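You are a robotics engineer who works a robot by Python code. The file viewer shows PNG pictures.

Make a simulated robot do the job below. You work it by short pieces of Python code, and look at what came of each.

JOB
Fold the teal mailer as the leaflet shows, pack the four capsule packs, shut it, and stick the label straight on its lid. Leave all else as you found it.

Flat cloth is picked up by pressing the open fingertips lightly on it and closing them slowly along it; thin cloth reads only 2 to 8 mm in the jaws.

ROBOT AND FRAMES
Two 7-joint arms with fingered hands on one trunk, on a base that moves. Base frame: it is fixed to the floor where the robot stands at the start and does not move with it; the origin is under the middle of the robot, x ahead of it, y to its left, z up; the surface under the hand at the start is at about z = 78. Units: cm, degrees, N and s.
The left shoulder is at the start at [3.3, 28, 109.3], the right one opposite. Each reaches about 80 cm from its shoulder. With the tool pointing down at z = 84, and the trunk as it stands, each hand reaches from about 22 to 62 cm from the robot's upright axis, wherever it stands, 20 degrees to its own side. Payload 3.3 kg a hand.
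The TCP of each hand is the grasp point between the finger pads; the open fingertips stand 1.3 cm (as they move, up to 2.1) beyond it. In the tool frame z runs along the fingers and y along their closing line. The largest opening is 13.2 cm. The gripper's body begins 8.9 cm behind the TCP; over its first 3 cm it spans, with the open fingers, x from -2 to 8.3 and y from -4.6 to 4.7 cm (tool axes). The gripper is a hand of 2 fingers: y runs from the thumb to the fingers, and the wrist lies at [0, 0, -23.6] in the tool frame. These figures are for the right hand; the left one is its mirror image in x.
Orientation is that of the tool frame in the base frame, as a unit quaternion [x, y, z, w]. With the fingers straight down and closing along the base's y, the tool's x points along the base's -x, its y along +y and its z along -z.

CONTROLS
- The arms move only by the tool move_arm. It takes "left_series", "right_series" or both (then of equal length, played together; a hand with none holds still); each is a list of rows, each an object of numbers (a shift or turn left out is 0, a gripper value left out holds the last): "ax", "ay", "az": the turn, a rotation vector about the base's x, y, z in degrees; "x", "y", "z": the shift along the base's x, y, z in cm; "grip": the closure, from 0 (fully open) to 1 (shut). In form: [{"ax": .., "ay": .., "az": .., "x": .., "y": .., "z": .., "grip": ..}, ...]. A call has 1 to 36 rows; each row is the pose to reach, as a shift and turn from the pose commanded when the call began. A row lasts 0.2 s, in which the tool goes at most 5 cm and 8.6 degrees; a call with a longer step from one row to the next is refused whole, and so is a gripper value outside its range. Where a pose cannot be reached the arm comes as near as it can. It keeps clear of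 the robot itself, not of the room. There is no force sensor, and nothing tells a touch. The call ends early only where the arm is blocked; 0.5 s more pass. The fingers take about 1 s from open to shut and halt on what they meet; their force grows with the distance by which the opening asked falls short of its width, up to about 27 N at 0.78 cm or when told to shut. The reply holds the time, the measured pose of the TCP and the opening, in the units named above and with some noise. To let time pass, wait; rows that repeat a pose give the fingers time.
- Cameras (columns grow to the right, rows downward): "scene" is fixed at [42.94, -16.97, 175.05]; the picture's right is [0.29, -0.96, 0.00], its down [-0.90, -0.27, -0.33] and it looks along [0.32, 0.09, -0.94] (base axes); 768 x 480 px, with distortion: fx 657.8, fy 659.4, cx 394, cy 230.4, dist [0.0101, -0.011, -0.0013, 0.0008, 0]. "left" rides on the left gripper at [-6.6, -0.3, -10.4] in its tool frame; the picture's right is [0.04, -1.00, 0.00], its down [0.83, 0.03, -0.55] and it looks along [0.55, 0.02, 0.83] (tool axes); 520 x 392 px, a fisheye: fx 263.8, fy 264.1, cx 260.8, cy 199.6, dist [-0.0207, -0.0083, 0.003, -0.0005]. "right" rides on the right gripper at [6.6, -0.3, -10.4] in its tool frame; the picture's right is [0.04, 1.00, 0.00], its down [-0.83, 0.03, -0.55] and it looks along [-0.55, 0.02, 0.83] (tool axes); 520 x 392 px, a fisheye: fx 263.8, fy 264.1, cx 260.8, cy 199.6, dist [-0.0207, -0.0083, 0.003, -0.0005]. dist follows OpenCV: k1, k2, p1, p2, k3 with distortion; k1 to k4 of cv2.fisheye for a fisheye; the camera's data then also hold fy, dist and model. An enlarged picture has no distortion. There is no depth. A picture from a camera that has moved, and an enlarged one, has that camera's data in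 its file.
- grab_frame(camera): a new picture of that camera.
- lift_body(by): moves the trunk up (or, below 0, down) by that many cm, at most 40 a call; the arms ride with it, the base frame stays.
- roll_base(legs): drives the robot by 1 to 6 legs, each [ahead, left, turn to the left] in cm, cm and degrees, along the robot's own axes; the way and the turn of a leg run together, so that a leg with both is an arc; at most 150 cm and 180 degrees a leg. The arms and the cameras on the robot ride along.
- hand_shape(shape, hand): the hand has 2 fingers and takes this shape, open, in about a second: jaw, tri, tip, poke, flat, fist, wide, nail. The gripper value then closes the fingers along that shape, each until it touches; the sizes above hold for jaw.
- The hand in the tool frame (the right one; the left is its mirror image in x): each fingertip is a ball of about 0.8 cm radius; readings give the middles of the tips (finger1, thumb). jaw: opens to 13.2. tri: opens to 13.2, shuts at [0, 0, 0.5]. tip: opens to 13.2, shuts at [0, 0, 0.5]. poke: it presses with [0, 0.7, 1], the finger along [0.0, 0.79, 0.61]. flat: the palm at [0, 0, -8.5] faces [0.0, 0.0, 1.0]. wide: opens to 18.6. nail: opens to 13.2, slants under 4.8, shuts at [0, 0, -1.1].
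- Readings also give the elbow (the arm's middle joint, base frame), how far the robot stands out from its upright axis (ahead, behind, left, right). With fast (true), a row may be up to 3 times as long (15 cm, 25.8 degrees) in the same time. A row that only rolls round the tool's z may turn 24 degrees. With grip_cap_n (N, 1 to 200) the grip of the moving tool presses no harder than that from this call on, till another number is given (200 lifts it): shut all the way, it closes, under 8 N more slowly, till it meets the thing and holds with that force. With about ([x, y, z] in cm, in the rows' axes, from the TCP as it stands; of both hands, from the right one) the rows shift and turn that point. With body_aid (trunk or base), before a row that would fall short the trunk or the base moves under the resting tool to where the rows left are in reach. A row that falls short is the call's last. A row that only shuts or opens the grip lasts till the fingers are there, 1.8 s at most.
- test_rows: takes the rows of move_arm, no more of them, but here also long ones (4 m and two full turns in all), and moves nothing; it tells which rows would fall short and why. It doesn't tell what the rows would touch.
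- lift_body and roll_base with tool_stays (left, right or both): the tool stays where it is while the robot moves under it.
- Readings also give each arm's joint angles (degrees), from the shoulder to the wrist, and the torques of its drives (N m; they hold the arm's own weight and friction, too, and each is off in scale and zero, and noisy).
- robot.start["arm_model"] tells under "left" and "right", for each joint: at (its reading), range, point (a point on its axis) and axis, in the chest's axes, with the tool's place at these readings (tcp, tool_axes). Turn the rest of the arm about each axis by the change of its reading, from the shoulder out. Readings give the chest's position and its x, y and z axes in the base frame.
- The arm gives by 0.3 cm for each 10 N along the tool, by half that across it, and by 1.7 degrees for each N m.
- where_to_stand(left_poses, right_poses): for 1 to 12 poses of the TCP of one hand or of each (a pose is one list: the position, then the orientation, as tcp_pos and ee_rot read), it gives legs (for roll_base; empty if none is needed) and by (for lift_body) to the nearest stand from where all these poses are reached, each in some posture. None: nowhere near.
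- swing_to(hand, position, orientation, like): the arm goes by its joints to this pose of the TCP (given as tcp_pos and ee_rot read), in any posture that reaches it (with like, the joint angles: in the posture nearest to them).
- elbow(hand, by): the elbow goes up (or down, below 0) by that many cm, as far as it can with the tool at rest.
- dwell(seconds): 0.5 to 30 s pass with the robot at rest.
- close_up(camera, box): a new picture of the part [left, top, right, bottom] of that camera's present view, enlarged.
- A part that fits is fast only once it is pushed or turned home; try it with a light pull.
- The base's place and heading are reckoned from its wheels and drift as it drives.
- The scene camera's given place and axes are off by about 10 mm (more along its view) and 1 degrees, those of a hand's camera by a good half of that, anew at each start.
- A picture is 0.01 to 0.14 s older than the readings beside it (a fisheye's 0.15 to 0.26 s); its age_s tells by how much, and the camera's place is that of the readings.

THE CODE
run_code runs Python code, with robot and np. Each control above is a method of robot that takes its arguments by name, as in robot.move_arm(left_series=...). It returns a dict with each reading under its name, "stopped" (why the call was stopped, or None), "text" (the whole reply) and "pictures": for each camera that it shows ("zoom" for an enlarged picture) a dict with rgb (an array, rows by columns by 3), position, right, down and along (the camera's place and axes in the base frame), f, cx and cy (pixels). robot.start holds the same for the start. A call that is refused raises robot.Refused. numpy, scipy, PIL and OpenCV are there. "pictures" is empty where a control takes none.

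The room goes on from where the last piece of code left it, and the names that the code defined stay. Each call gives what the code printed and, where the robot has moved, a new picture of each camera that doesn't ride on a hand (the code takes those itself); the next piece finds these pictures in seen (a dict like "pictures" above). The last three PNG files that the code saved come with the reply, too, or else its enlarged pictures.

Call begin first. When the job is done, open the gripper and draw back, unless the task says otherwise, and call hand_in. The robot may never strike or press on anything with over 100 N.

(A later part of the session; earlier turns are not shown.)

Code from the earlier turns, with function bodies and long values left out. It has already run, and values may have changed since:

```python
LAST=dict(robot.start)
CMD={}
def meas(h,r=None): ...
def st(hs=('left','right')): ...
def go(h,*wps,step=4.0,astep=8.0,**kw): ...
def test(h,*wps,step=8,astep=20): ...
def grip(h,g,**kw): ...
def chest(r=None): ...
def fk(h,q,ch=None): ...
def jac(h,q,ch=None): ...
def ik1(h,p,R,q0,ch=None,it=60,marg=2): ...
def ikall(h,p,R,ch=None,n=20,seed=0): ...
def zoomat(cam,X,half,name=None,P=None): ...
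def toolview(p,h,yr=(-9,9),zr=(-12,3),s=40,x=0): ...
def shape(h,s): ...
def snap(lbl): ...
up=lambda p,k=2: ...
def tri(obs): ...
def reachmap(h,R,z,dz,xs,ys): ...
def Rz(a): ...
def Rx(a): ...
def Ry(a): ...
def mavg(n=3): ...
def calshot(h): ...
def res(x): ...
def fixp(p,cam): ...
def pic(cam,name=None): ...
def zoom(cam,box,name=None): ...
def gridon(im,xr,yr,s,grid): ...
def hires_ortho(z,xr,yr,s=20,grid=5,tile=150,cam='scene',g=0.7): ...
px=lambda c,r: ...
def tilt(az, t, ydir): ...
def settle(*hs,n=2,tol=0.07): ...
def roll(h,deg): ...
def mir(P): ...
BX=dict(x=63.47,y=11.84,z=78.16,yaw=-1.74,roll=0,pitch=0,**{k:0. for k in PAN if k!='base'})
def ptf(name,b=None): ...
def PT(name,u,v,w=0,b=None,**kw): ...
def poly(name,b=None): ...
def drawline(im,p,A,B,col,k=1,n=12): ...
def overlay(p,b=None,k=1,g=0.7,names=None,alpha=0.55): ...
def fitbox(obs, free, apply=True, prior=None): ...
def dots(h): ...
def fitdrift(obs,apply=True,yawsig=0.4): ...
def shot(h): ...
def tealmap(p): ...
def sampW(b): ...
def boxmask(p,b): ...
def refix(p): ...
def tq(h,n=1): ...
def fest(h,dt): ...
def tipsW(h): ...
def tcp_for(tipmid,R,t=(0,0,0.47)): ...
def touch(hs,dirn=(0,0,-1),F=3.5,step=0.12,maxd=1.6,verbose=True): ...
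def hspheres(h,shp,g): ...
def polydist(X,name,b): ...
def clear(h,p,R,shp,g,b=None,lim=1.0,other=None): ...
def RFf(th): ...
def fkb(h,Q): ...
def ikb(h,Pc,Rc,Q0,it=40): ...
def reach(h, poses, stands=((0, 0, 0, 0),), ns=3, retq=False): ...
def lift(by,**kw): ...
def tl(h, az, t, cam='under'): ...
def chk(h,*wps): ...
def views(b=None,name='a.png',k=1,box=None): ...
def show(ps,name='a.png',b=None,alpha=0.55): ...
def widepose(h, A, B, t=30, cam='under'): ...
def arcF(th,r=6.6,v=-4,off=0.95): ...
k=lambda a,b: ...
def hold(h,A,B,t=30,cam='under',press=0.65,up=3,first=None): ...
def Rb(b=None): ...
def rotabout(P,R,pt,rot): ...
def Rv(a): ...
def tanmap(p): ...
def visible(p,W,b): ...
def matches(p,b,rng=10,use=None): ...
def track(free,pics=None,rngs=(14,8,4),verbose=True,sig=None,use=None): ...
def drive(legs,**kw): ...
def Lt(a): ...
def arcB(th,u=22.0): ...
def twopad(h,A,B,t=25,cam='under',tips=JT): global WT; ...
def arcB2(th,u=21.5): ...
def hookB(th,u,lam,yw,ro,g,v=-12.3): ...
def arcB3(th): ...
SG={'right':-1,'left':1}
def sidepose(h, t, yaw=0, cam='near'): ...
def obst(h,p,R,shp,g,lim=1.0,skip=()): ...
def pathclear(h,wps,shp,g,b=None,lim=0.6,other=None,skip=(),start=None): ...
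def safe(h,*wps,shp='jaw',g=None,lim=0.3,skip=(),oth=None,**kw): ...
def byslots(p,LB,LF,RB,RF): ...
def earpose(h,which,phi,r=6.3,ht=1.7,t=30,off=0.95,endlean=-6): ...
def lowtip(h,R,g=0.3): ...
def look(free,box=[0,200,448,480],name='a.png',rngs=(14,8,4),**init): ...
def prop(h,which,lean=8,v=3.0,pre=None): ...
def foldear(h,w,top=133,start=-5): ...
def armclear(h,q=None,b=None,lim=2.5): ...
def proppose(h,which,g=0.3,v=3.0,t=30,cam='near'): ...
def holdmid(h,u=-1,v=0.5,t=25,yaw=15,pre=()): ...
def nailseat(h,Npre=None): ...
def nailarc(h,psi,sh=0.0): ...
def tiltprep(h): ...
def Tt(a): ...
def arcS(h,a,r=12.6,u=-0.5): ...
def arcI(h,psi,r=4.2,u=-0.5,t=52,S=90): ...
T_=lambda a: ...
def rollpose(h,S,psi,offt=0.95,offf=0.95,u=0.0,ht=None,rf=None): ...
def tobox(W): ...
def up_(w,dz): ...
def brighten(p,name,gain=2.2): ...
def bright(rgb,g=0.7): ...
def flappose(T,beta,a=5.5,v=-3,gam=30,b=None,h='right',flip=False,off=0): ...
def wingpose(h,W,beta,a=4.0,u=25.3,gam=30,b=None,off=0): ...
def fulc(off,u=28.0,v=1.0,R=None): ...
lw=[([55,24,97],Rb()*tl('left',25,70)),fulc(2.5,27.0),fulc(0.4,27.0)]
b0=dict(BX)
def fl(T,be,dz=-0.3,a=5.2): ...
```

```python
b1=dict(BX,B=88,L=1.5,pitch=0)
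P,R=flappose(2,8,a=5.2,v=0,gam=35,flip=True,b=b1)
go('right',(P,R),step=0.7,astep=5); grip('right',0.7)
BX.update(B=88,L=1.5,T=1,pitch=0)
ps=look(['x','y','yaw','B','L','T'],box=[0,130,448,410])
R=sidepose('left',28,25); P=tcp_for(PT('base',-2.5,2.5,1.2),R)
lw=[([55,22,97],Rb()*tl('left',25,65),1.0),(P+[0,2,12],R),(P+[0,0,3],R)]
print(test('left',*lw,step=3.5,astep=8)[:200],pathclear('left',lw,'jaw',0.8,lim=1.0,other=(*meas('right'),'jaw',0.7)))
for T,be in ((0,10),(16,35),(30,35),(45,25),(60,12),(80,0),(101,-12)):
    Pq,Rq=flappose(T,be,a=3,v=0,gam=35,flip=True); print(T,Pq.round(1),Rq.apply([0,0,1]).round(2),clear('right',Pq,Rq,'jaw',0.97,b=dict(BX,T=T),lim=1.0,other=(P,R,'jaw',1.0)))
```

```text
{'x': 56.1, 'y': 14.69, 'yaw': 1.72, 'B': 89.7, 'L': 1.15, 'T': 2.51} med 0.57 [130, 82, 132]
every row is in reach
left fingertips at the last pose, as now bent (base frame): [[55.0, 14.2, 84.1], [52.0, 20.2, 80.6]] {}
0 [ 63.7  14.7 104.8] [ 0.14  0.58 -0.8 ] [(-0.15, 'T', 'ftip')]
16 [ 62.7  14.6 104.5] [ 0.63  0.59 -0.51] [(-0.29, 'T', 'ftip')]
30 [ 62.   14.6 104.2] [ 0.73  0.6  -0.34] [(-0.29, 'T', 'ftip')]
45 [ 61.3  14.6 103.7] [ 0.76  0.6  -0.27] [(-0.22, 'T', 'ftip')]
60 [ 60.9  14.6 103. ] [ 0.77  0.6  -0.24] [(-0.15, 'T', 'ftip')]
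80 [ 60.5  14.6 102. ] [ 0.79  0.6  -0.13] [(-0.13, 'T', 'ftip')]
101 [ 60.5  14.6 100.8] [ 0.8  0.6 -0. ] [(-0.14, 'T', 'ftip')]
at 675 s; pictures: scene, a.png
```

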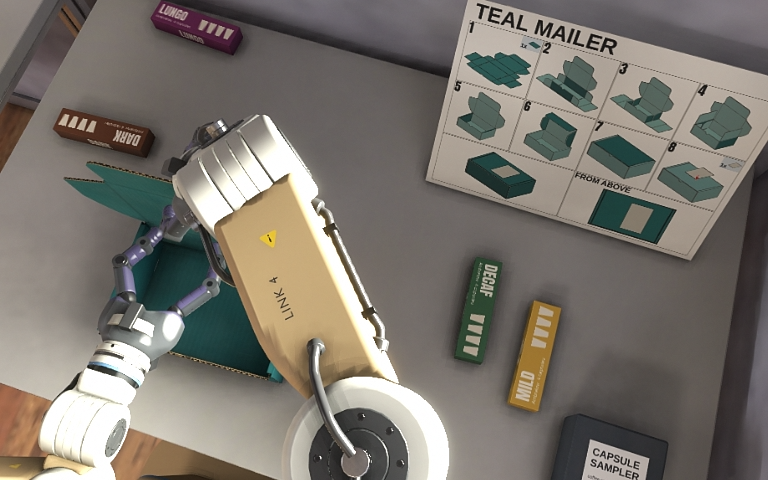

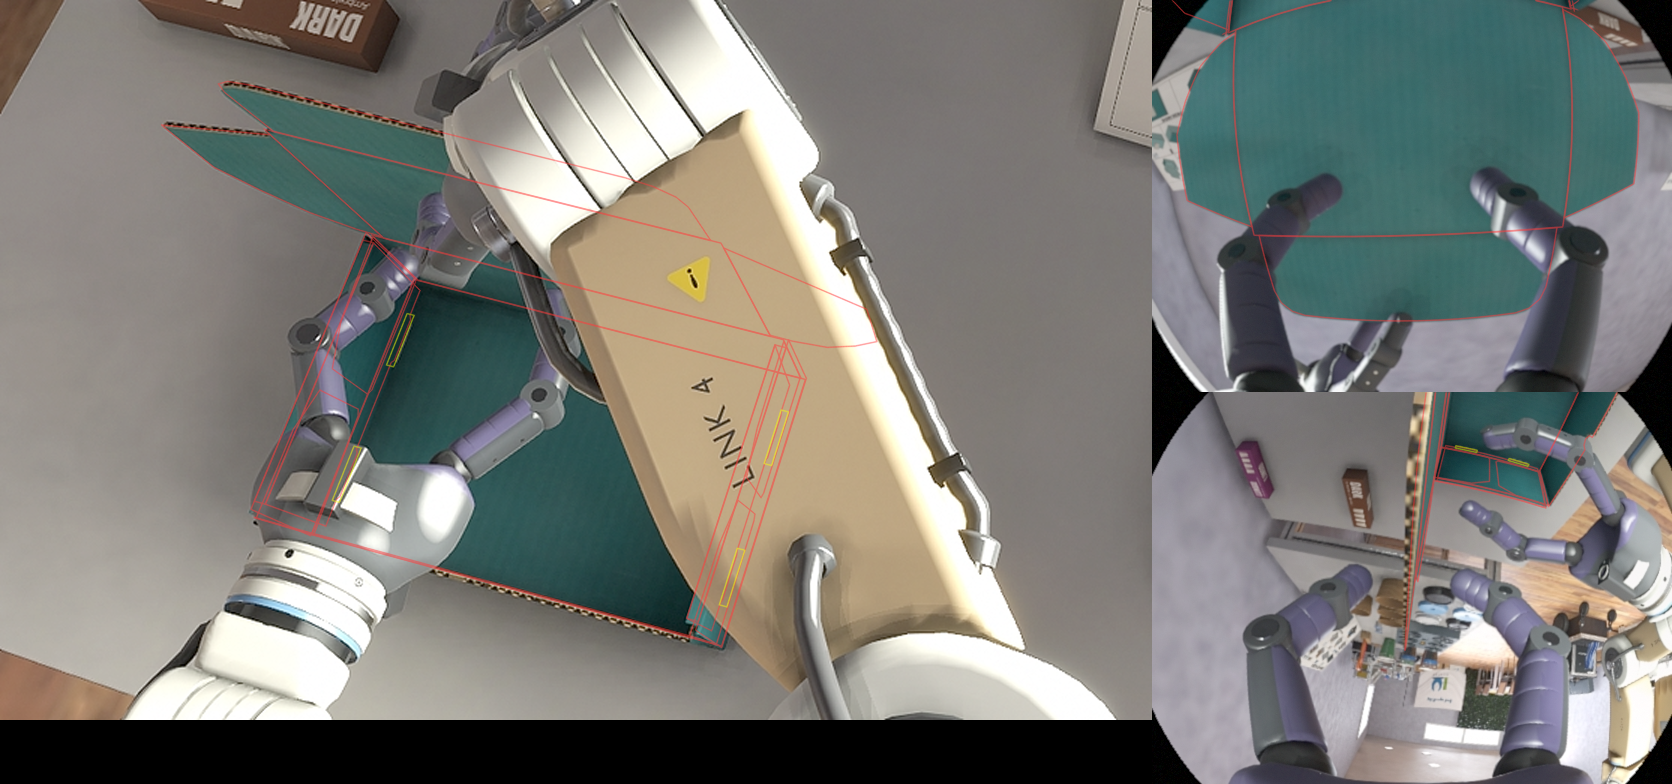

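```python
go('left',lw[0],step=3.5,grip_cap_n=6)
holdmid('left',-2.5,2.0,t=28,yaw=25,pre=(lw[1],))
ps=track(['x','y','yaw','B','L','T'],[zoom('scene',[0,130,448,410]),pic('left'),pic('right')])
b0=dict(BX)
def fl(T,be,dz=-0.3,a=3.0): 
    P,R=flappose(T,be,a=a,v=0,gam=35,flip=True,b=b0); return P+[0,0,dz],R
go('right',fl(b0['T'],8,0),step=1.5); grip('right',1.0,grip_cap_n=20)
chk('right',*[fl(T,be) for T,be in ((8,26),(16,35),(30,35),(45,25),(60,12),(80,0),(101,-12))])
for T,be,dz in ((5,18,-0.1),(9,27,-0.2),(16,35,-0.3),(23,35,-0.3),(30,35,-0.3),(38,30,-0.3),(45,25,-0.3)):
    go('right',fl(T,be,dz),step=0.6,astep=6)
    print(T,(meas('right')[0]-CMD['right'][0]).round(2),(meas('left')[0]-CMD['left'][0]).round(2),LAST['right_opening'])
ps=look(['x','y','yaw','B','L','T'],box=[0,130,448,410],T=40)
```

```text
left touch f 5.3 lag 0.17 tips [[53.75, 16.22, 79.59], [53.33, 17.3, 79.28]]
{'x': 55.91, 'y': 14.62, 'yaw': 1.96, 'B': 87.49, 'L': 3.16, 'T': 3.1} med 0.58 [180, 104, 119]
5 [-0.24 -0.2   0.16] [0.05 0.13 0.43] 0.0
9 [-0.28 -0.17  0.16] [ 0.17 -0.03  0.39] 0.0
16 [-0.2  -0.22  0.23] [ 0.2  -0.07  0.38] 0.0
23 [-0.14 -0.17  0.04] [ 0.21 -0.07  0.38] 0.0
30 [-0.21 -0.29  0.12] [ 0.19 -0.01  0.49] 0.0
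38 [-0.19 -0.18  0.16] [ 0.19 -0.01  0.49] 0.0
45 [-0.08 -0.25  0.32] [ 0.19 -0.01  0.49] 0.0
{'x': 56.17, 'y': 14.34, 'yaw': 2.23, 'B': 88.18, 'L': 3.27, 'T': 45.77} med 0.55 [268, 107, 81]
at 695 s; pictures: scene, a.png
```

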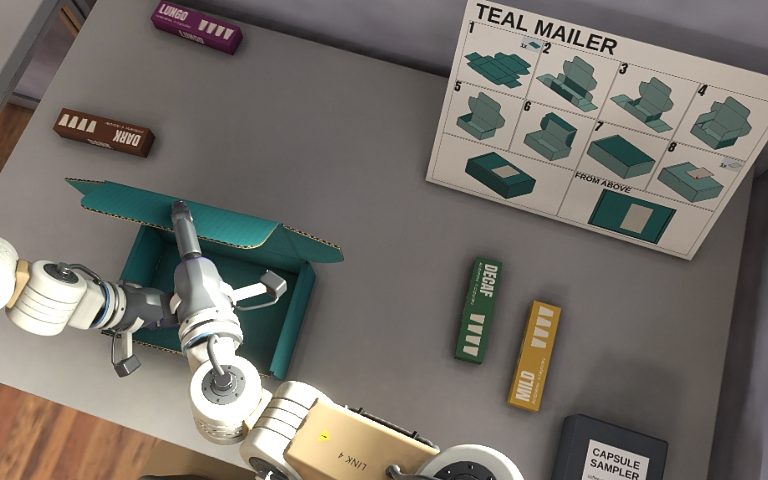

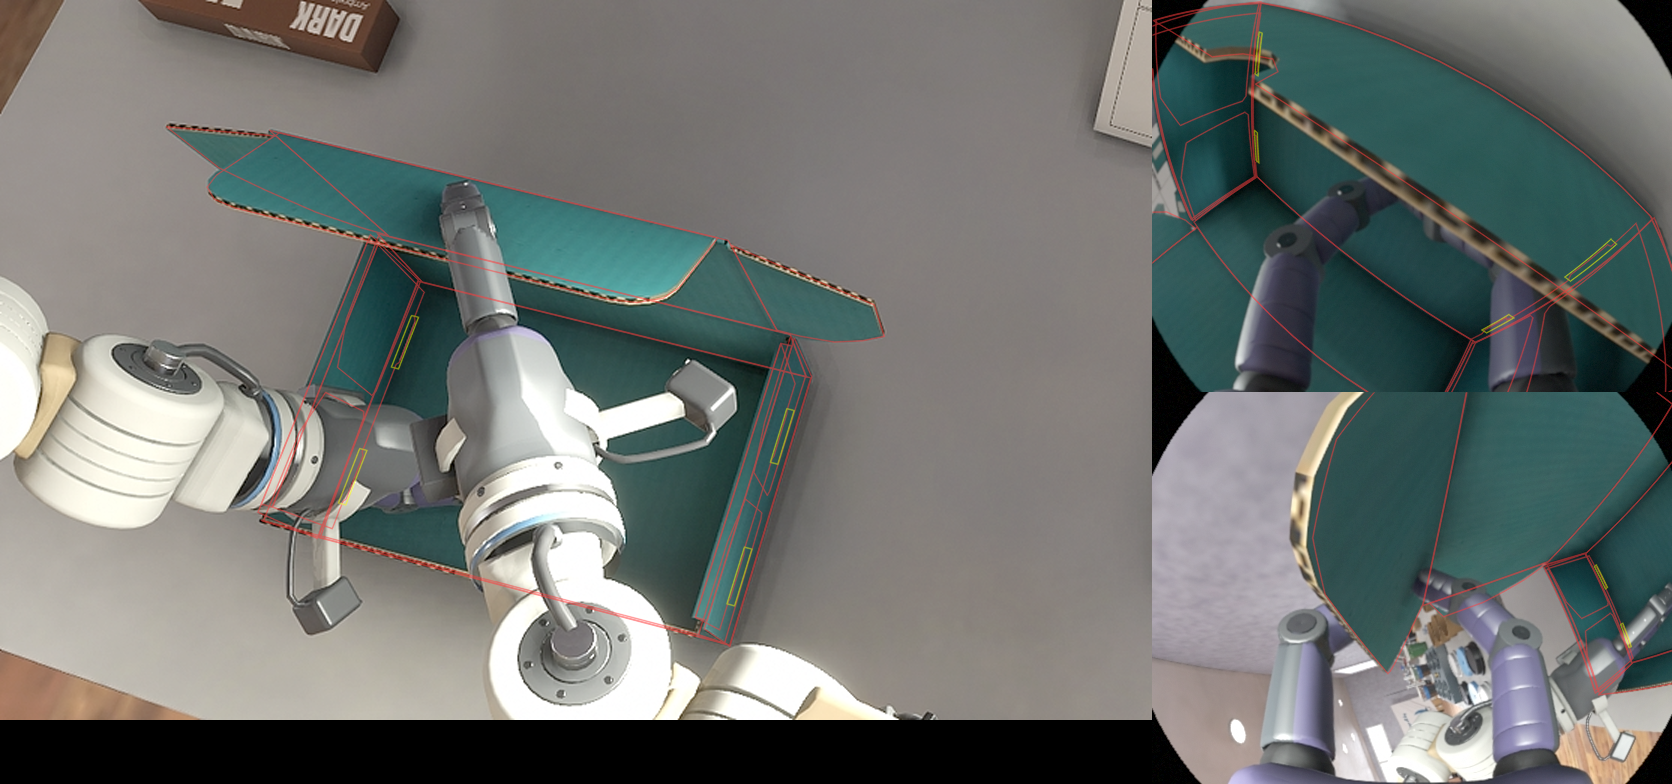

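```python
for T,be,dz in ((53,19,-0.3),(62,13,-0.3),(72,8,-0.3),(82,3,-0.3),(92,-2,-0.3),(101,-6,-0.3)):
    go('right',fl(T,be,dz),step=0.6,astep=6)
    print(T,(meas('right')[0]-CMD['right'][0]).round(2),(meas('left')[0]-CMD['left'][0]).round(2),LAST['right_opening'])
ps=look(['x','y','yaw','B','L','T'],box=[0,130,448,410],T=98)
```

```text
53 [-0.18 -0.24  0.37] [ 0.19 -0.01  0.49] 0.0
62 [-0.15 -0.26  0.44] [ 0.18 -0.01  0.49] 0.0
72 [-0.24 -0.28  0.62] [ 0.18 -0.01  0.49] 0.0
82 [-0.25 -0.2   0.55] [ 0.18 -0.    0.48] 0.0
92 [-0.18 -0.3   0.54] [ 0.17 -0.    0.47] 0.0
101 [ 0.02 -0.28  0.53] [ 0.17 -0.01  0.47] 0.0
{'x': 56.17, 'y': 14.32, 'yaw': 2.26, 'B': 88.35, 'L': 2.85, 'T': 101.68} med 0.64 [257, 107, 47]
at 699 s; pictures: scene, a.png
```

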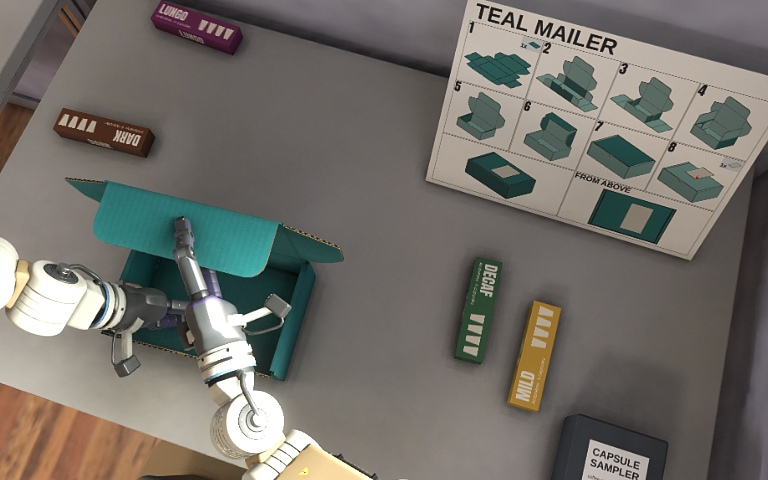

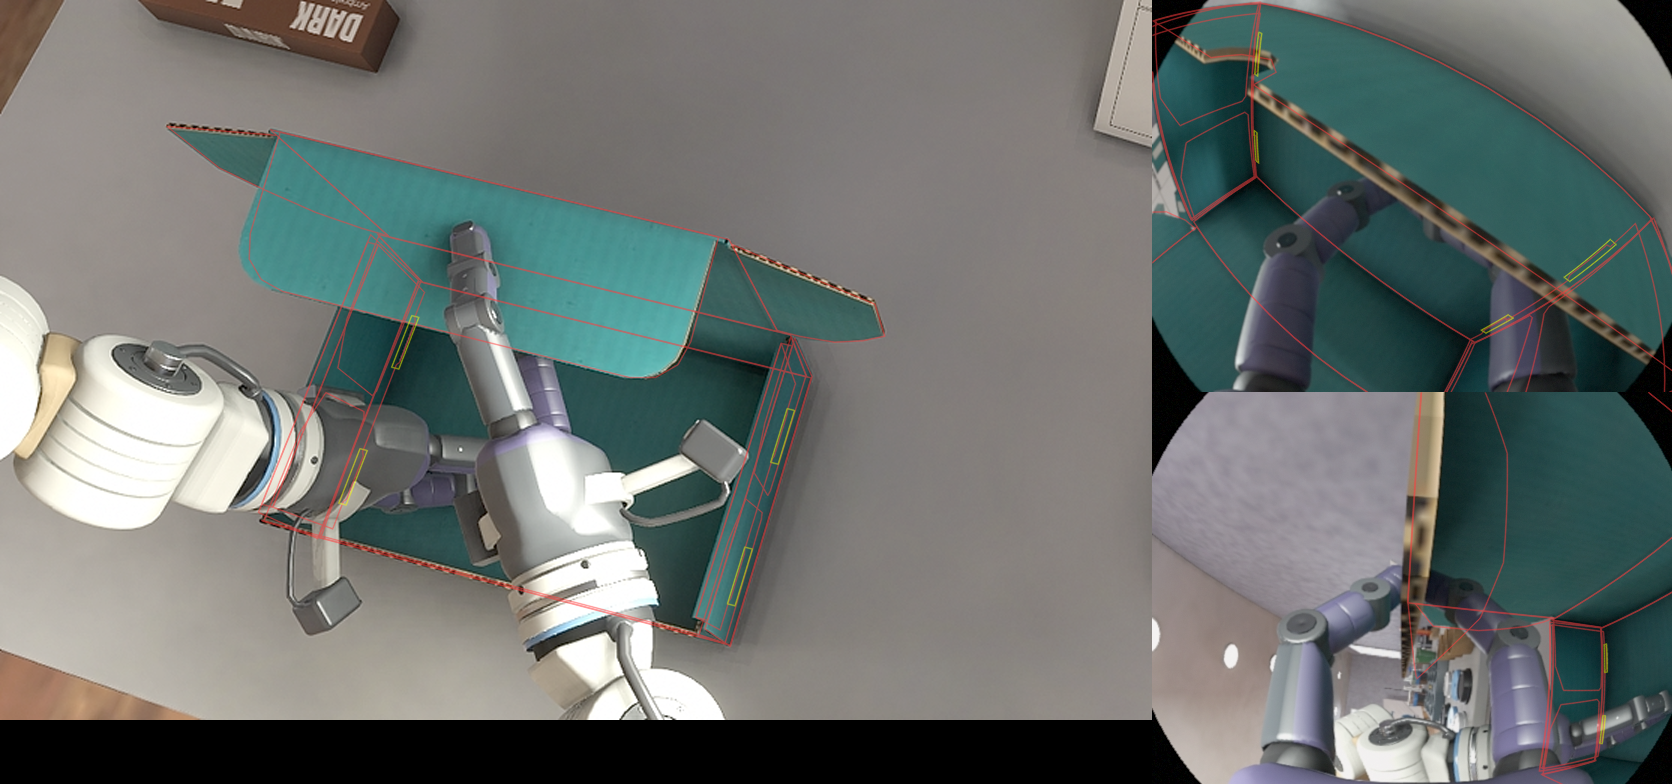

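```python
BX['T']=90
ps=track(['x','y','yaw','B','L','T'],[zoom('scene',[0,130,448,410]),pic('left'),pic('right')])
for T,be,dz in ((108,-4,-0.35),(115,-4,-0.4)):
    go('right',fl(T,be,dz),step=0.6,astep=6)
    print(T,(meas('right')[0]-CMD['right'][0]).round(2),LAST['right_opening'])
ps=look(['x','y','yaw','B','L','T'],box=[0,130,448,410],T=103)
```

```text
{'x': 56.17, 'y': 14.32, 'yaw': 2.25, 'B': 88.31, 'L': 2.9, 'T': 93.02} med 0.66 [261, 108, 57]
108 [ 0.   -0.23  0.53] 0.0
115 [-0.08 -0.32  0.51] 0.0
{'x': 56.17, 'y': 14.33, 'yaw': 2.25, 'B': 88.35, 'L': 2.75, 'T': 110.33} med 0.63 [267, 107, 70]
at 700 s; pictures: scene, a.png
```

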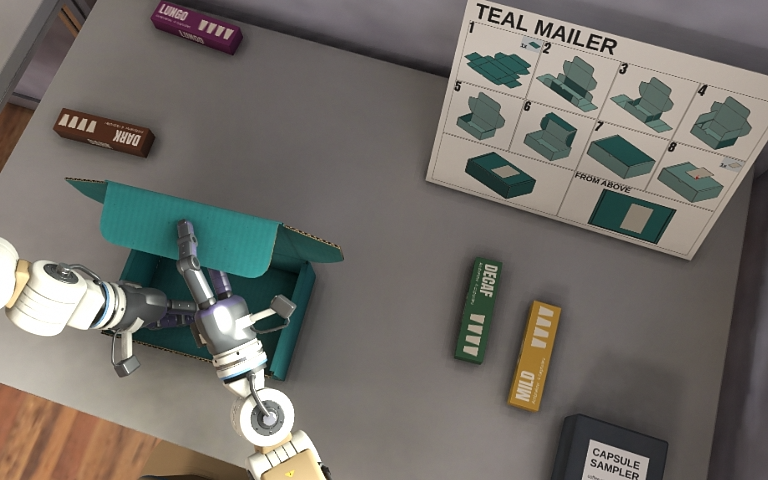

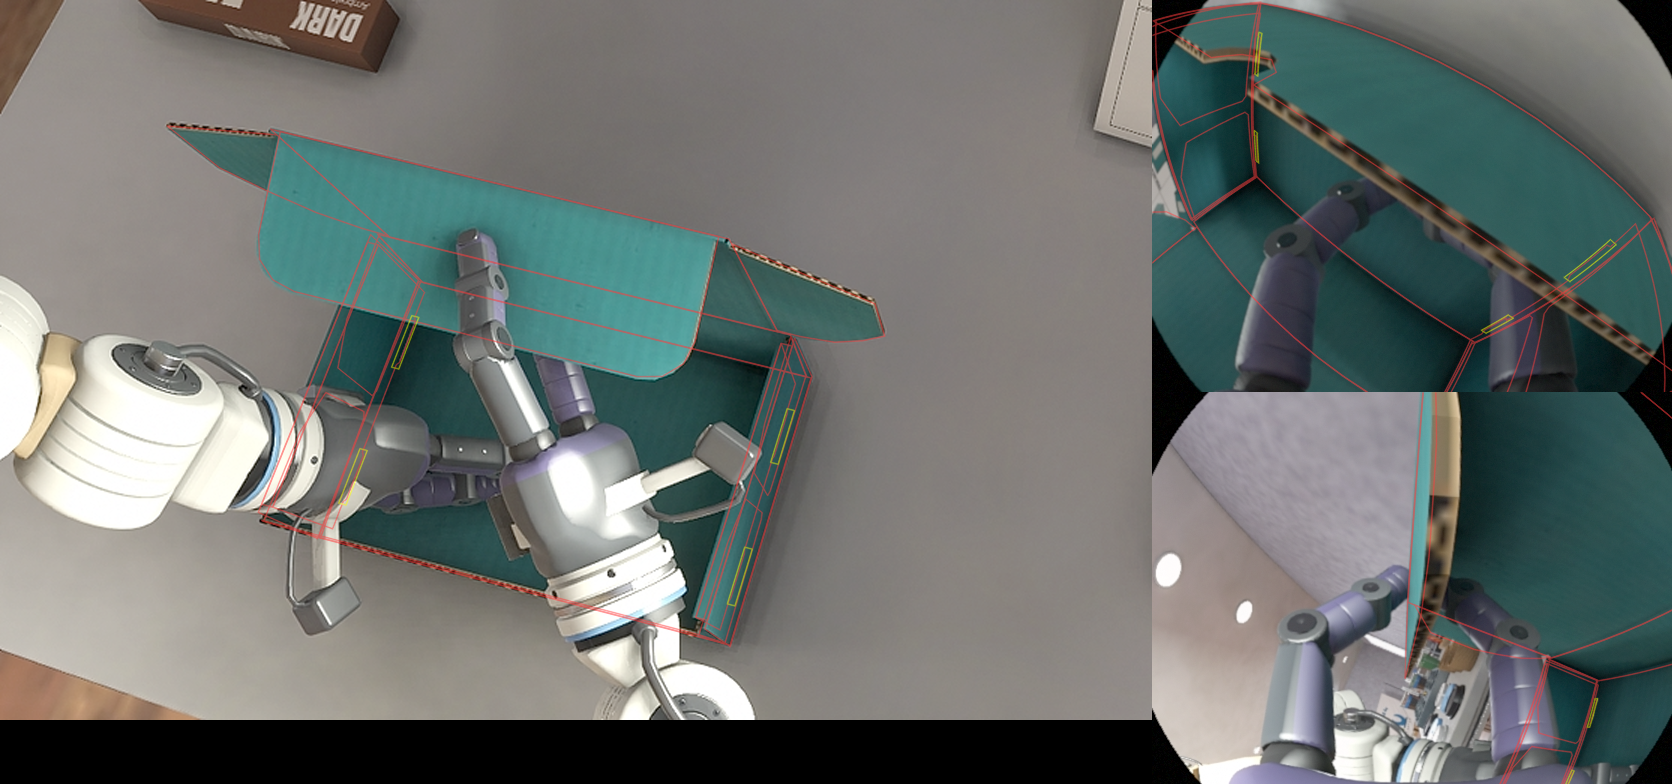

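```python
go('right',*[fl(T,be,dz) for T,be,dz in ((103,-4,-0.25),(92,-3,-0.15),(82,-2,-0.05),(73,0,0))],step=0.6,astep=6)
grip('right',0.7)
P,R=CMD['right']; go('right',(P-R.apply([0,0,7]),R),step=2)
ps=look(['x','y','yaw','B','L','T','WR'],box=[0,130,448,410],T=72)
o=(*meas('left'),'jaw',1.0)
Wsch=((5,5),(10,25),(18,35),(32,35),(48,28),(65,20),(80,15),(95,10))
for W,be in Wsch:
    Pq,Rq=wingpose('right',W,be,a=3.0,gam=25); print(W,Pq.round(1),Rq.apply([0,0,1]).round(2),clear('right',Pq,Rq,'jaw',0.97,b=dict(BX,WR=W),lim=1.0,other=o))
P0,R0=wingpose('right',BX['WR'],5,a=3.0,gam=25)
rw=[([55,-8,100],tl('right',55,68)),(P0-R0.apply([0,0,7]),R0),(P0,R0)]
print(pathclear('right',rw,'jaw',0.7,lim=1.0,other=o)); print(test('right',*rw,*[wingpose('right',W,be,a=3.0,gam=25) for W,be in Wsch])[:300])
```

```text
{'x': 56.16, 'y': 14.33, 'yaw': 2.38, 'B': 87.14, 'L': 4.08, 'T': 70.35, 'WR': 5.75} med 0.67 [257, 107, 139]
5 [64.6 -0.  95.7] [ 0.13  0.9  -0.42] [(-0.14, 'WR', 'ftip')]
10 [64.1  0.  95.7] [ 0.5   0.76 -0.41] [(-0.22, 'WR', 'ftip')]
18 [63.6  0.2 95.6] [ 0.71  0.58 -0.41] [(-0.29, 'WR', 'ftip')]
32 [62.9  0.6 95.6] [ 0.83  0.39 -0.4 ] [(-0.29, 'WR', 'ftip')]
48 [62.2  1.2 95.6] [ 0.88  0.26 -0.4 ] [(-0.24, 'WR', 'ftip')]
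65 [61.7  1.9 95.6] [ 0.91  0.12 -0.4 ] [(-0.19, 'WR', 'ftip')]
80 [61.4  2.8 95.6] [ 0.91 -0.04 -0.4 ] [(-0.16, 'WR', 'ftip')]
95 [61.3  3.6 95.6] [ 0.89 -0.2  -0.4 ] [(-0.15, 'WR', 'ftip')]
{'T': (0.62, 'ttip', 5)}
every row is in reach
right fingertips at the last pose, as now bent (base frame): [[62.3, 6.2, 95.6], [61.0, 0.6, 95.6]]
at 706 s; pictures: scene, a.png
```

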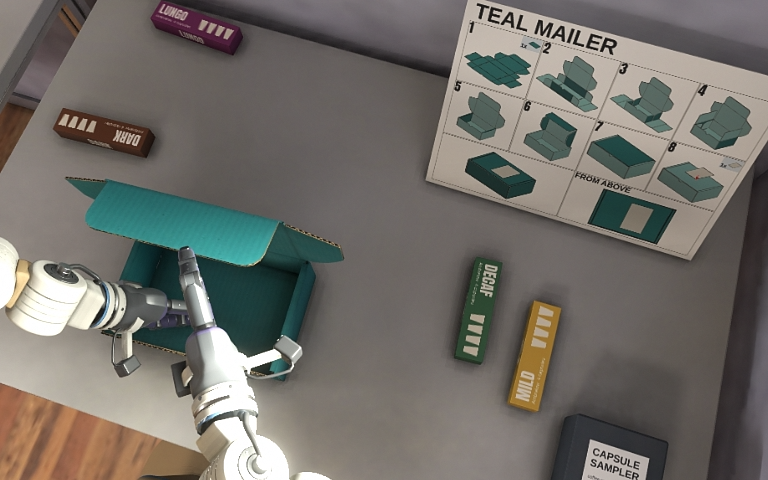

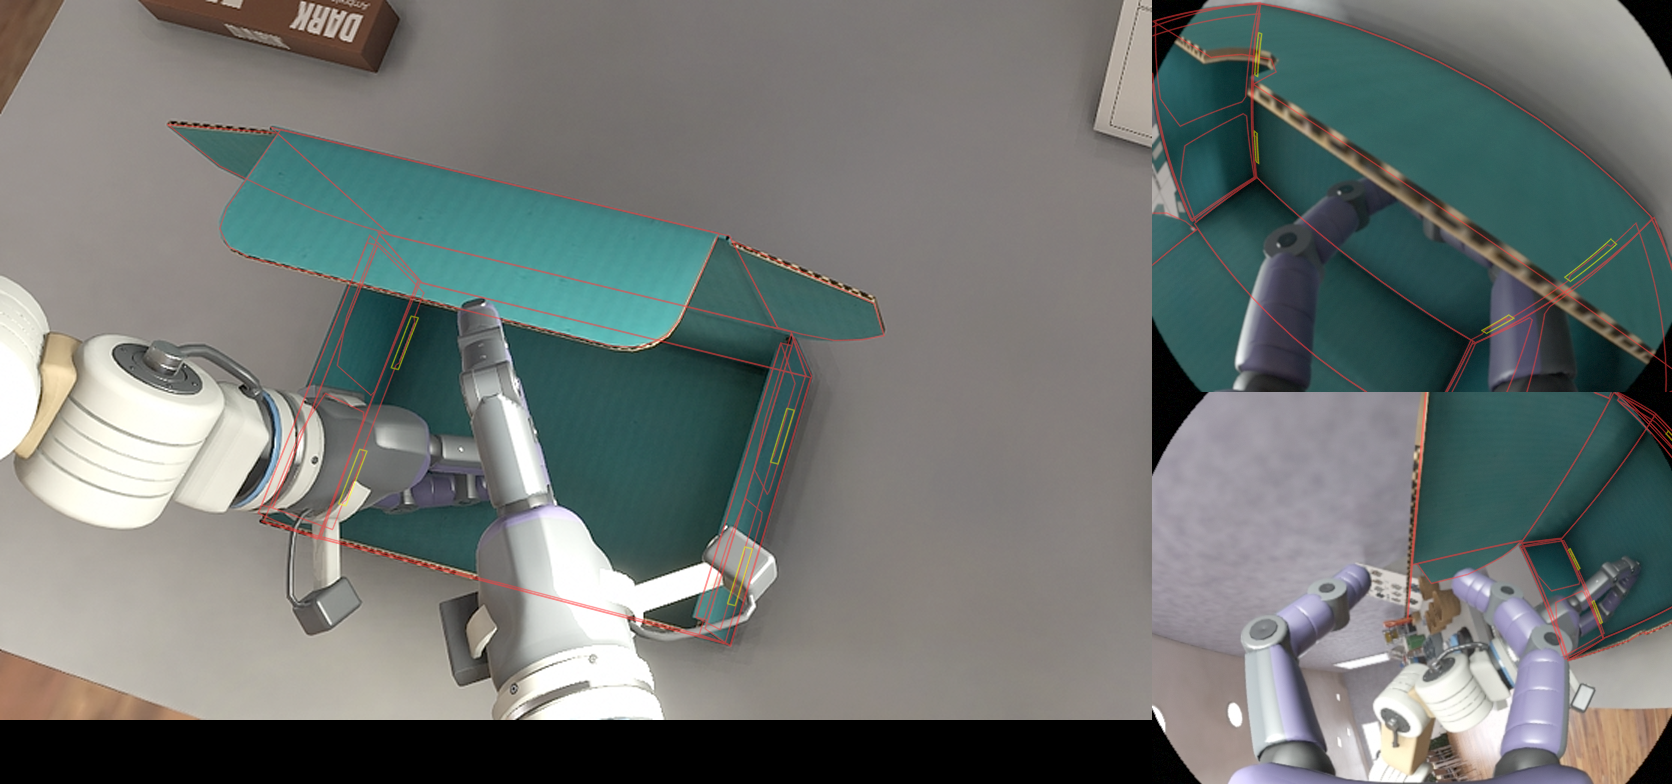

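```python
P,R=CMD['right']; go('right',(P+[-3,-3,0],R),step=2)
safe('right',*rw,step=3.5,lim=0.5)
ps=look(['x','y','yaw','B','L','T','WR'],box=[0,130,448,410]); st()
```

```text
{'x': 56.18, 'y': 14.33, 'yaw': 2.28, 'B': 88.55, 'L': 2.01, 'T': 71.68, 'WR': 3.25} med 0.6 [289, 110, 214]
left p [53.59 16.77 79.66] err [ 0.15 -0.04  0.45] rerr [ 0.05 -0.03 -0.12] z [ 0.21 -0.42 -0.88] y [ 0.4  -0.79  0.47] open 0.0 q [44.4, 16.4, -66.4, 71.4, -49.5, -28.4, 49.9]
right p [64.34 -0.23 95.82] err [-0.17 -0.19  0.15] rerr [-0.04 -0.02  0.18] z [ 0.14  0.9  -0.42] y [-0.99  0.14 -0.02] open 4.0 q [73.4, 27.5, -116.3, 49.5, 7.5, 50.9, -18.8]
at 711 s; pictures: scene, a.png
```

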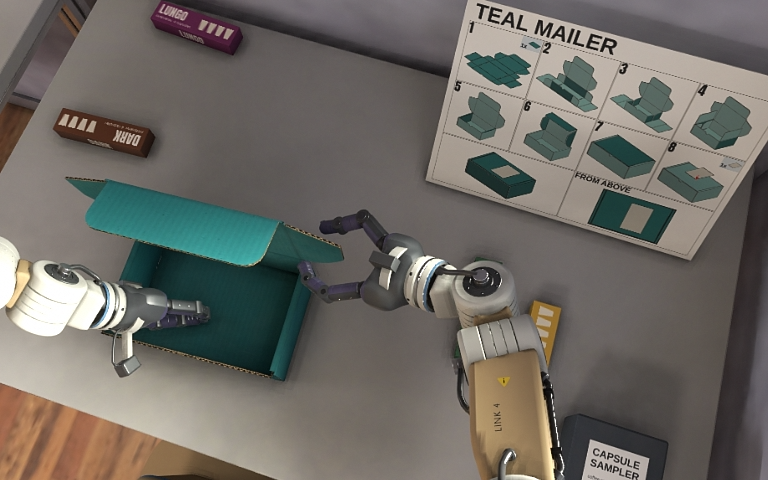

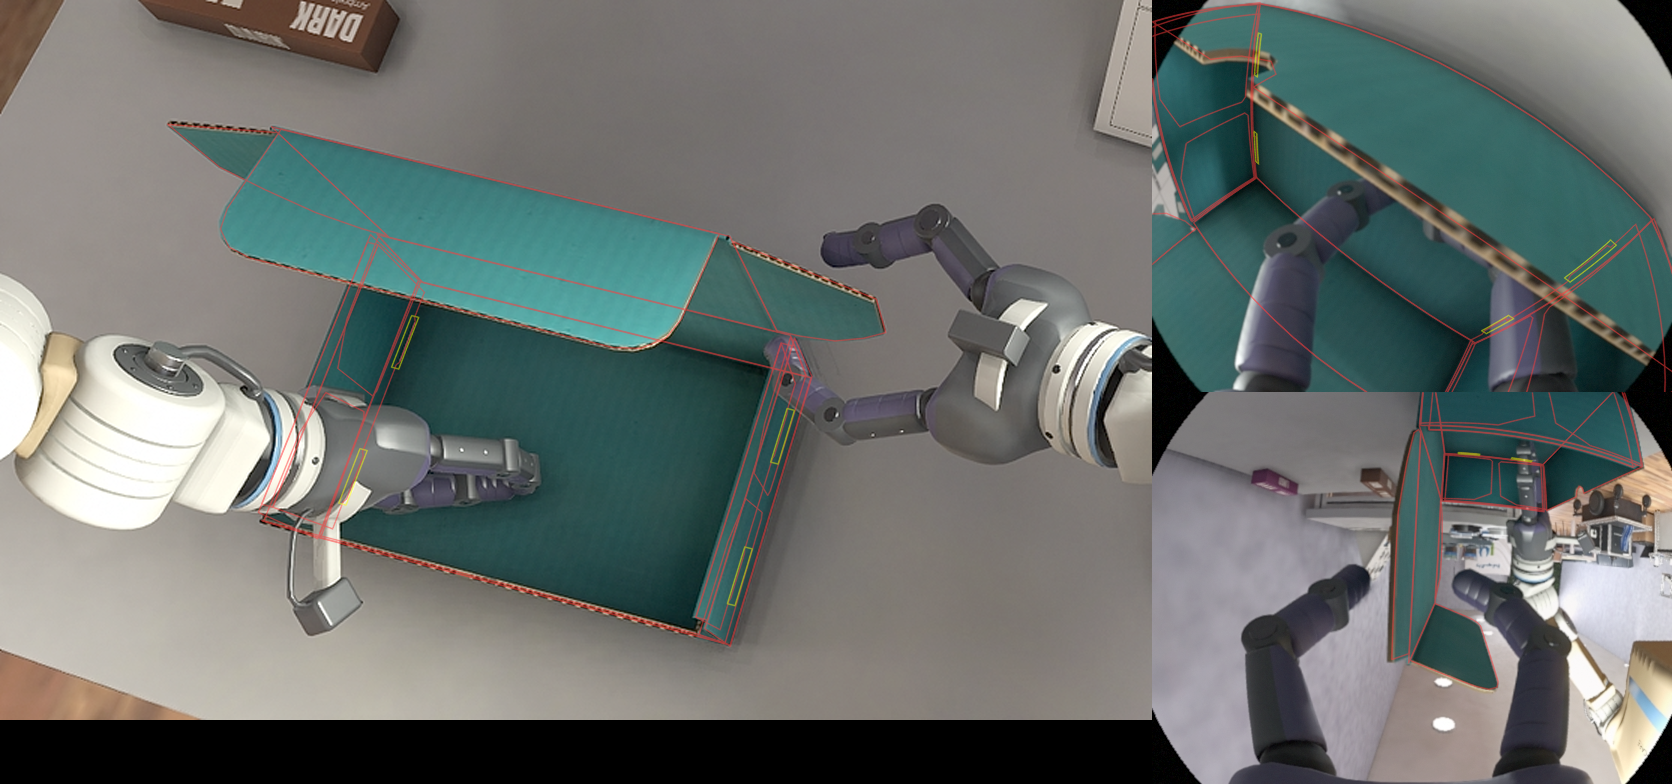

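```python
b0=dict(BX)
def wg(h,W,be,dv=0.2,a=3.0): 
    P,R=wingpose(h,W,be,a=a,gam=25,b=b0); return P+Rb().apply([0.1,-SG[h]*dv,0]),R
go('right',wg('right',b0['WR'],5,0.15)); grip('right',1.0,grip_cap_n=20)
for W,be,dv in ((7,16,0.2),(11,26,0.25),(18,35,0.3),(25,35,0.3),(33,35,0.3),(41,32,0.3),(50,28,0.3)):
    go('right',wg('right',W,be,dv),step=0.6,astep=6)
    print(W,(meas('right')[0]-CMD['right'][0]).round(2),(meas('left')[0]-CMD['left'][0]).round(2),LAST['right_opening'])
ps=look(['x','y','yaw','B','L','T','WR'],box=[0,130,448,410],WR=50)
```

```text
7 [-0.15 -0.12  0.2 ] [ 0.21 -0.21  0.3 ] 0.01
11 [-0.13 -0.17  0.25] [ 0.15 -0.08  0.45] 0.01
18 [-0.17 -0.04  0.26] [ 0.11 -0.08  0.44] 0.01
25 [-0.22  0.04  0.33] [ 0.12 -0.09  0.43] 0.01
33 [-0.11 -0.05  0.44] [ 0.12 -0.12  0.43] 0.01
41 [ 0.1  -0.07  0.35] [ 0.12 -0.12  0.43] 0.01
50 [-0.05 -0.15  0.25] [ 0.12 -0.12  0.43] 0.01
{'x': 56.16, 'y': 14.25, 'yaw': 0.9, 'B': 88.29, 'L': -1.85, 'T': 72.07, 'WR': 58.84} med 0.37 [260, 106, 102]
at 722 s; pictures: scene, a.png
```

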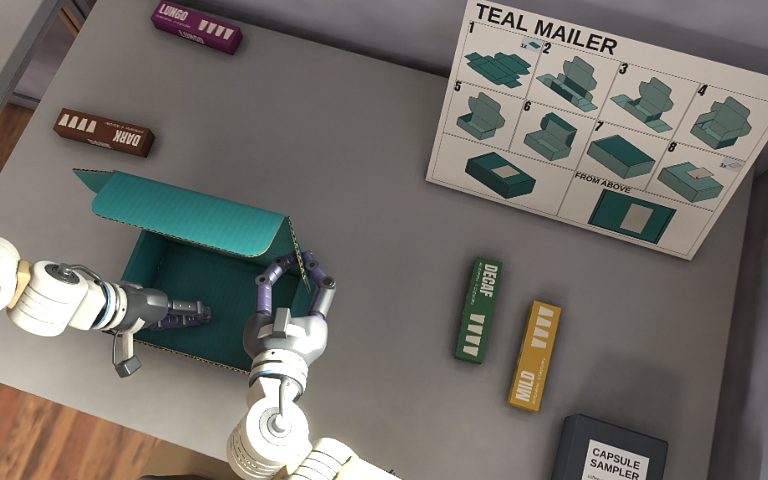

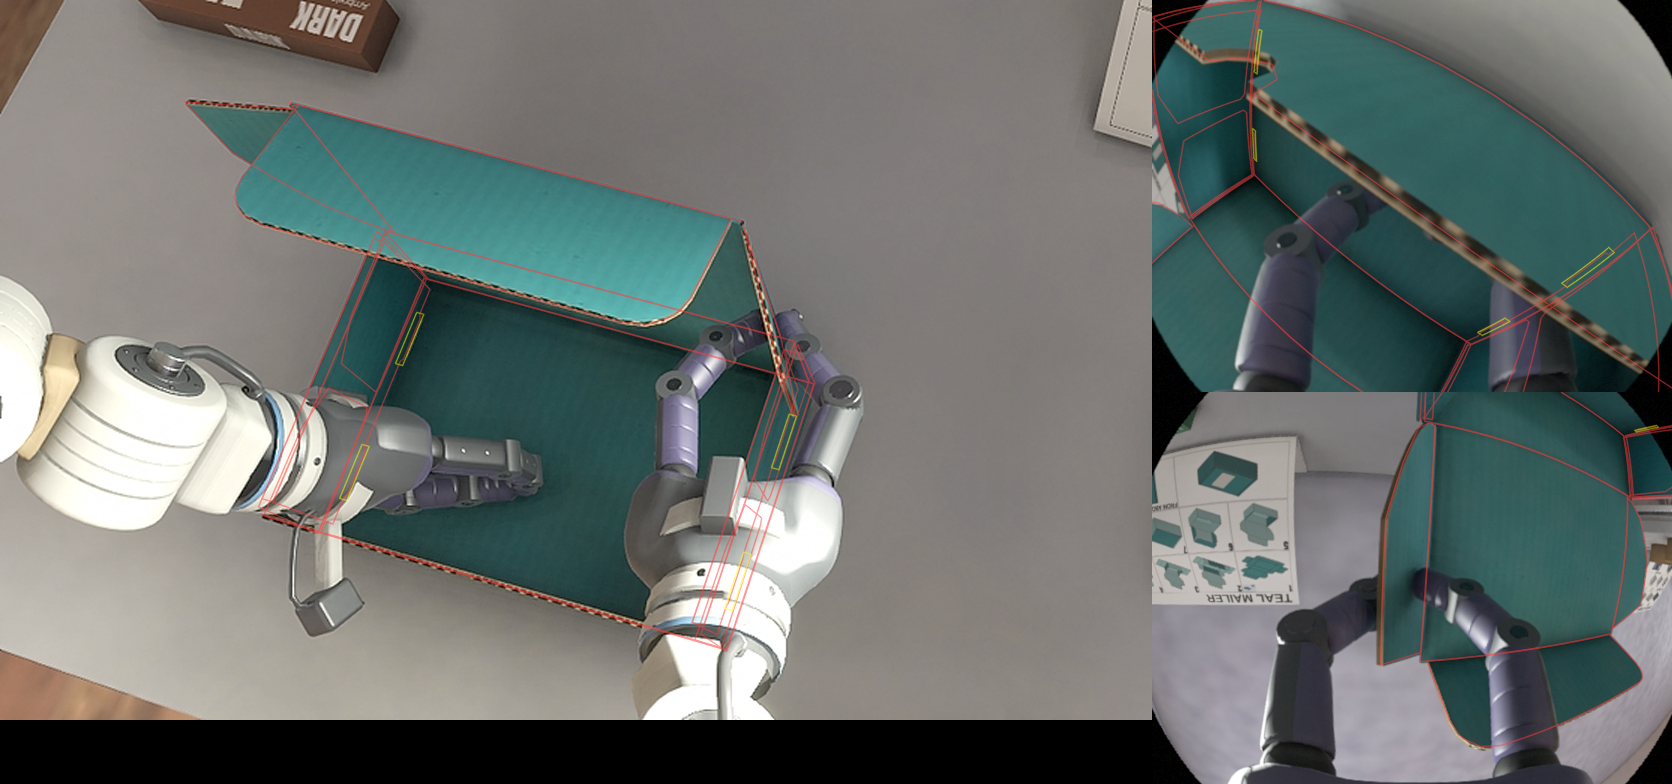

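```python
b0=dict(BX,L=1.0)
for W,be,dv in ((62,22,0.2),(72,19,0.25),(82,15,0.3),(92,12,0.3),(100,10,0.3)):
    go('right',wg('right',W,be,dv),step=0.6,astep=6)
    print(W,(meas('right')[0]-CMD['right'][0]).round(2),(meas('left')[0]-CMD['left'][0]).round(2),LAST['right_opening'])
ps=look(['x','y','yaw','B','L','T','WR'],box=[0,130,448,410],WR=100,L=1)
```

```text
62 [ 0.01 -0.08  0.11] [ 0.12 -0.12  0.42] 0.01
72 [-0.01 -0.18  0.14] [ 0.11 -0.12  0.42] 0.01
82 [0.02 0.04 0.19] [ 0.11 -0.09  0.42] 0.01
92 [0.03 0.04 0.2 ] [ 0.11 -0.05  0.42] 0.01
100 [ 0.14 -0.01  0.14] [ 0.1  -0.03  0.41] 0.01
{'x': 56.09, 'y': 14.2, 'yaw': 1.28, 'B': 87.89, 'L': 0.22, 'T': 72.52, 'WR': 103.01} med 0.55 [297, 106, 38]
at 726 s; pictures: scene, a.png
```

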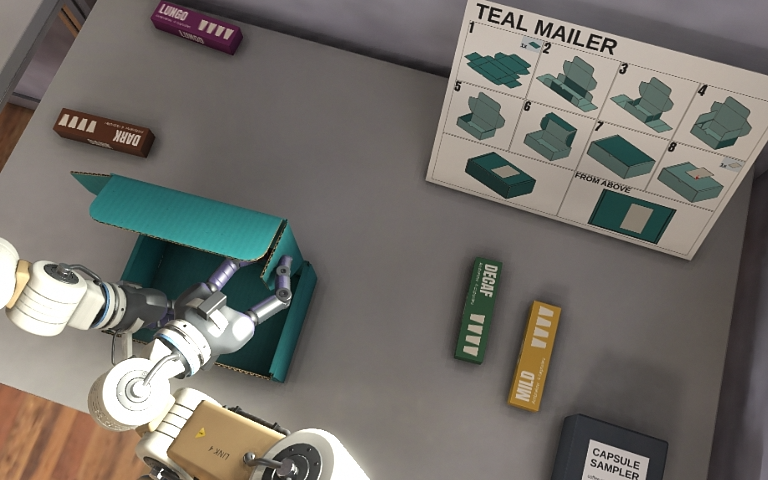

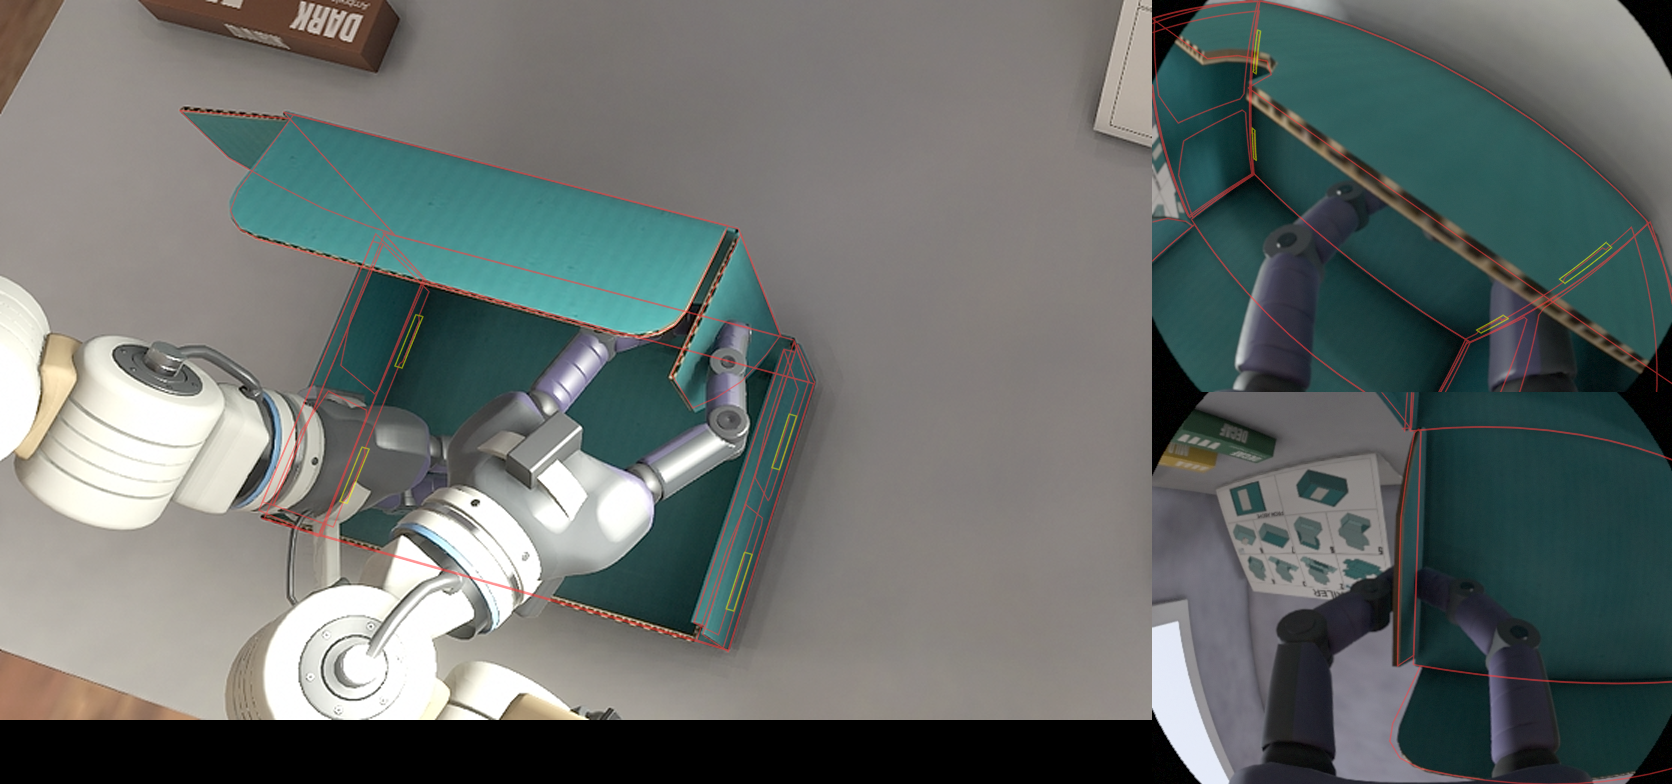

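```python
b0=dict(BX,L=1.0)
go('right',*[wg('right',W,be,dv) for W,be,dv in ((90,8,0.15),(78,4,0.1),(67,0,0.05))],step=0.6,astep=6)
grip('right',0.7)
P,R=CMD['right']; go('right',(P-R.apply([0,0,8]),R),step=2)
ps=look(['x','y','yaw','B','L','T','WR'],box=[0,130,448,410],WR=67)
P,R=CMD['left']; go('left',(P+[0,0,2],R),step=1)
safe('left',(P+[-1,2,10],R),([55,33,98],tl('left',60,60)),step=3.5,lim=0.2)
R=sidepose('right',28,25); P=tcp_for(PT('base',-2.5,-2.0,1.2),R)
grip('right',1.0,grip_cap_n=6)
holdmid('right',-2.5,2.0,t=28,yaw=25,pre=((P+[-2,-3,13],R),))
ps=look(['x','y','yaw','B','L','T','WR','WL'],box=[0,130,448,410]); st()
```

```text
{'x': 56.02, 'y': 14.17, 'yaw': 1.11, 'B': 87.39, 'L': 0.48, 'T': 72.29, 'WR': 66.13} med 0.59 [308, 104, 182]
right touch f 8.2 lag 0.15 tips [[53.73, 12.66, 79.47], [53.3, 11.64, 79.13]]
{'x': 56.16, 'y': 14.34, 'yaw': 0.62, 'B': 87.03, 'L': 1.32, 'T': 71.88, 'WR': 65.41, 'WL': 2.81} med 0.67 [297, 130, 167]
left p [54.88 33.   98.05] err [-0.12  0.    0.05] rerr [-0.28 -0.06  0.18] z [ 0.44 -0.75 -0.5 ] y [-0.86 -0.5   0.  ] open 0.0 q [35.6, 62.8, -54.5, 104.0, -29.1, 9.4, -36.2]
right p [53.43 11.7  79.6 ] err [-0.04 -0.22  0.75] rerr [ 0.36 -0.26 -0.19] z [ 0.2   0.43 -0.88] y [0.36 0.8  0.48] open 0.01 q [51.5, 8.1, -79.9, 62.8, -44.1, -21.9, 55.8]
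at 749 s; pictures: scene, a.png
```

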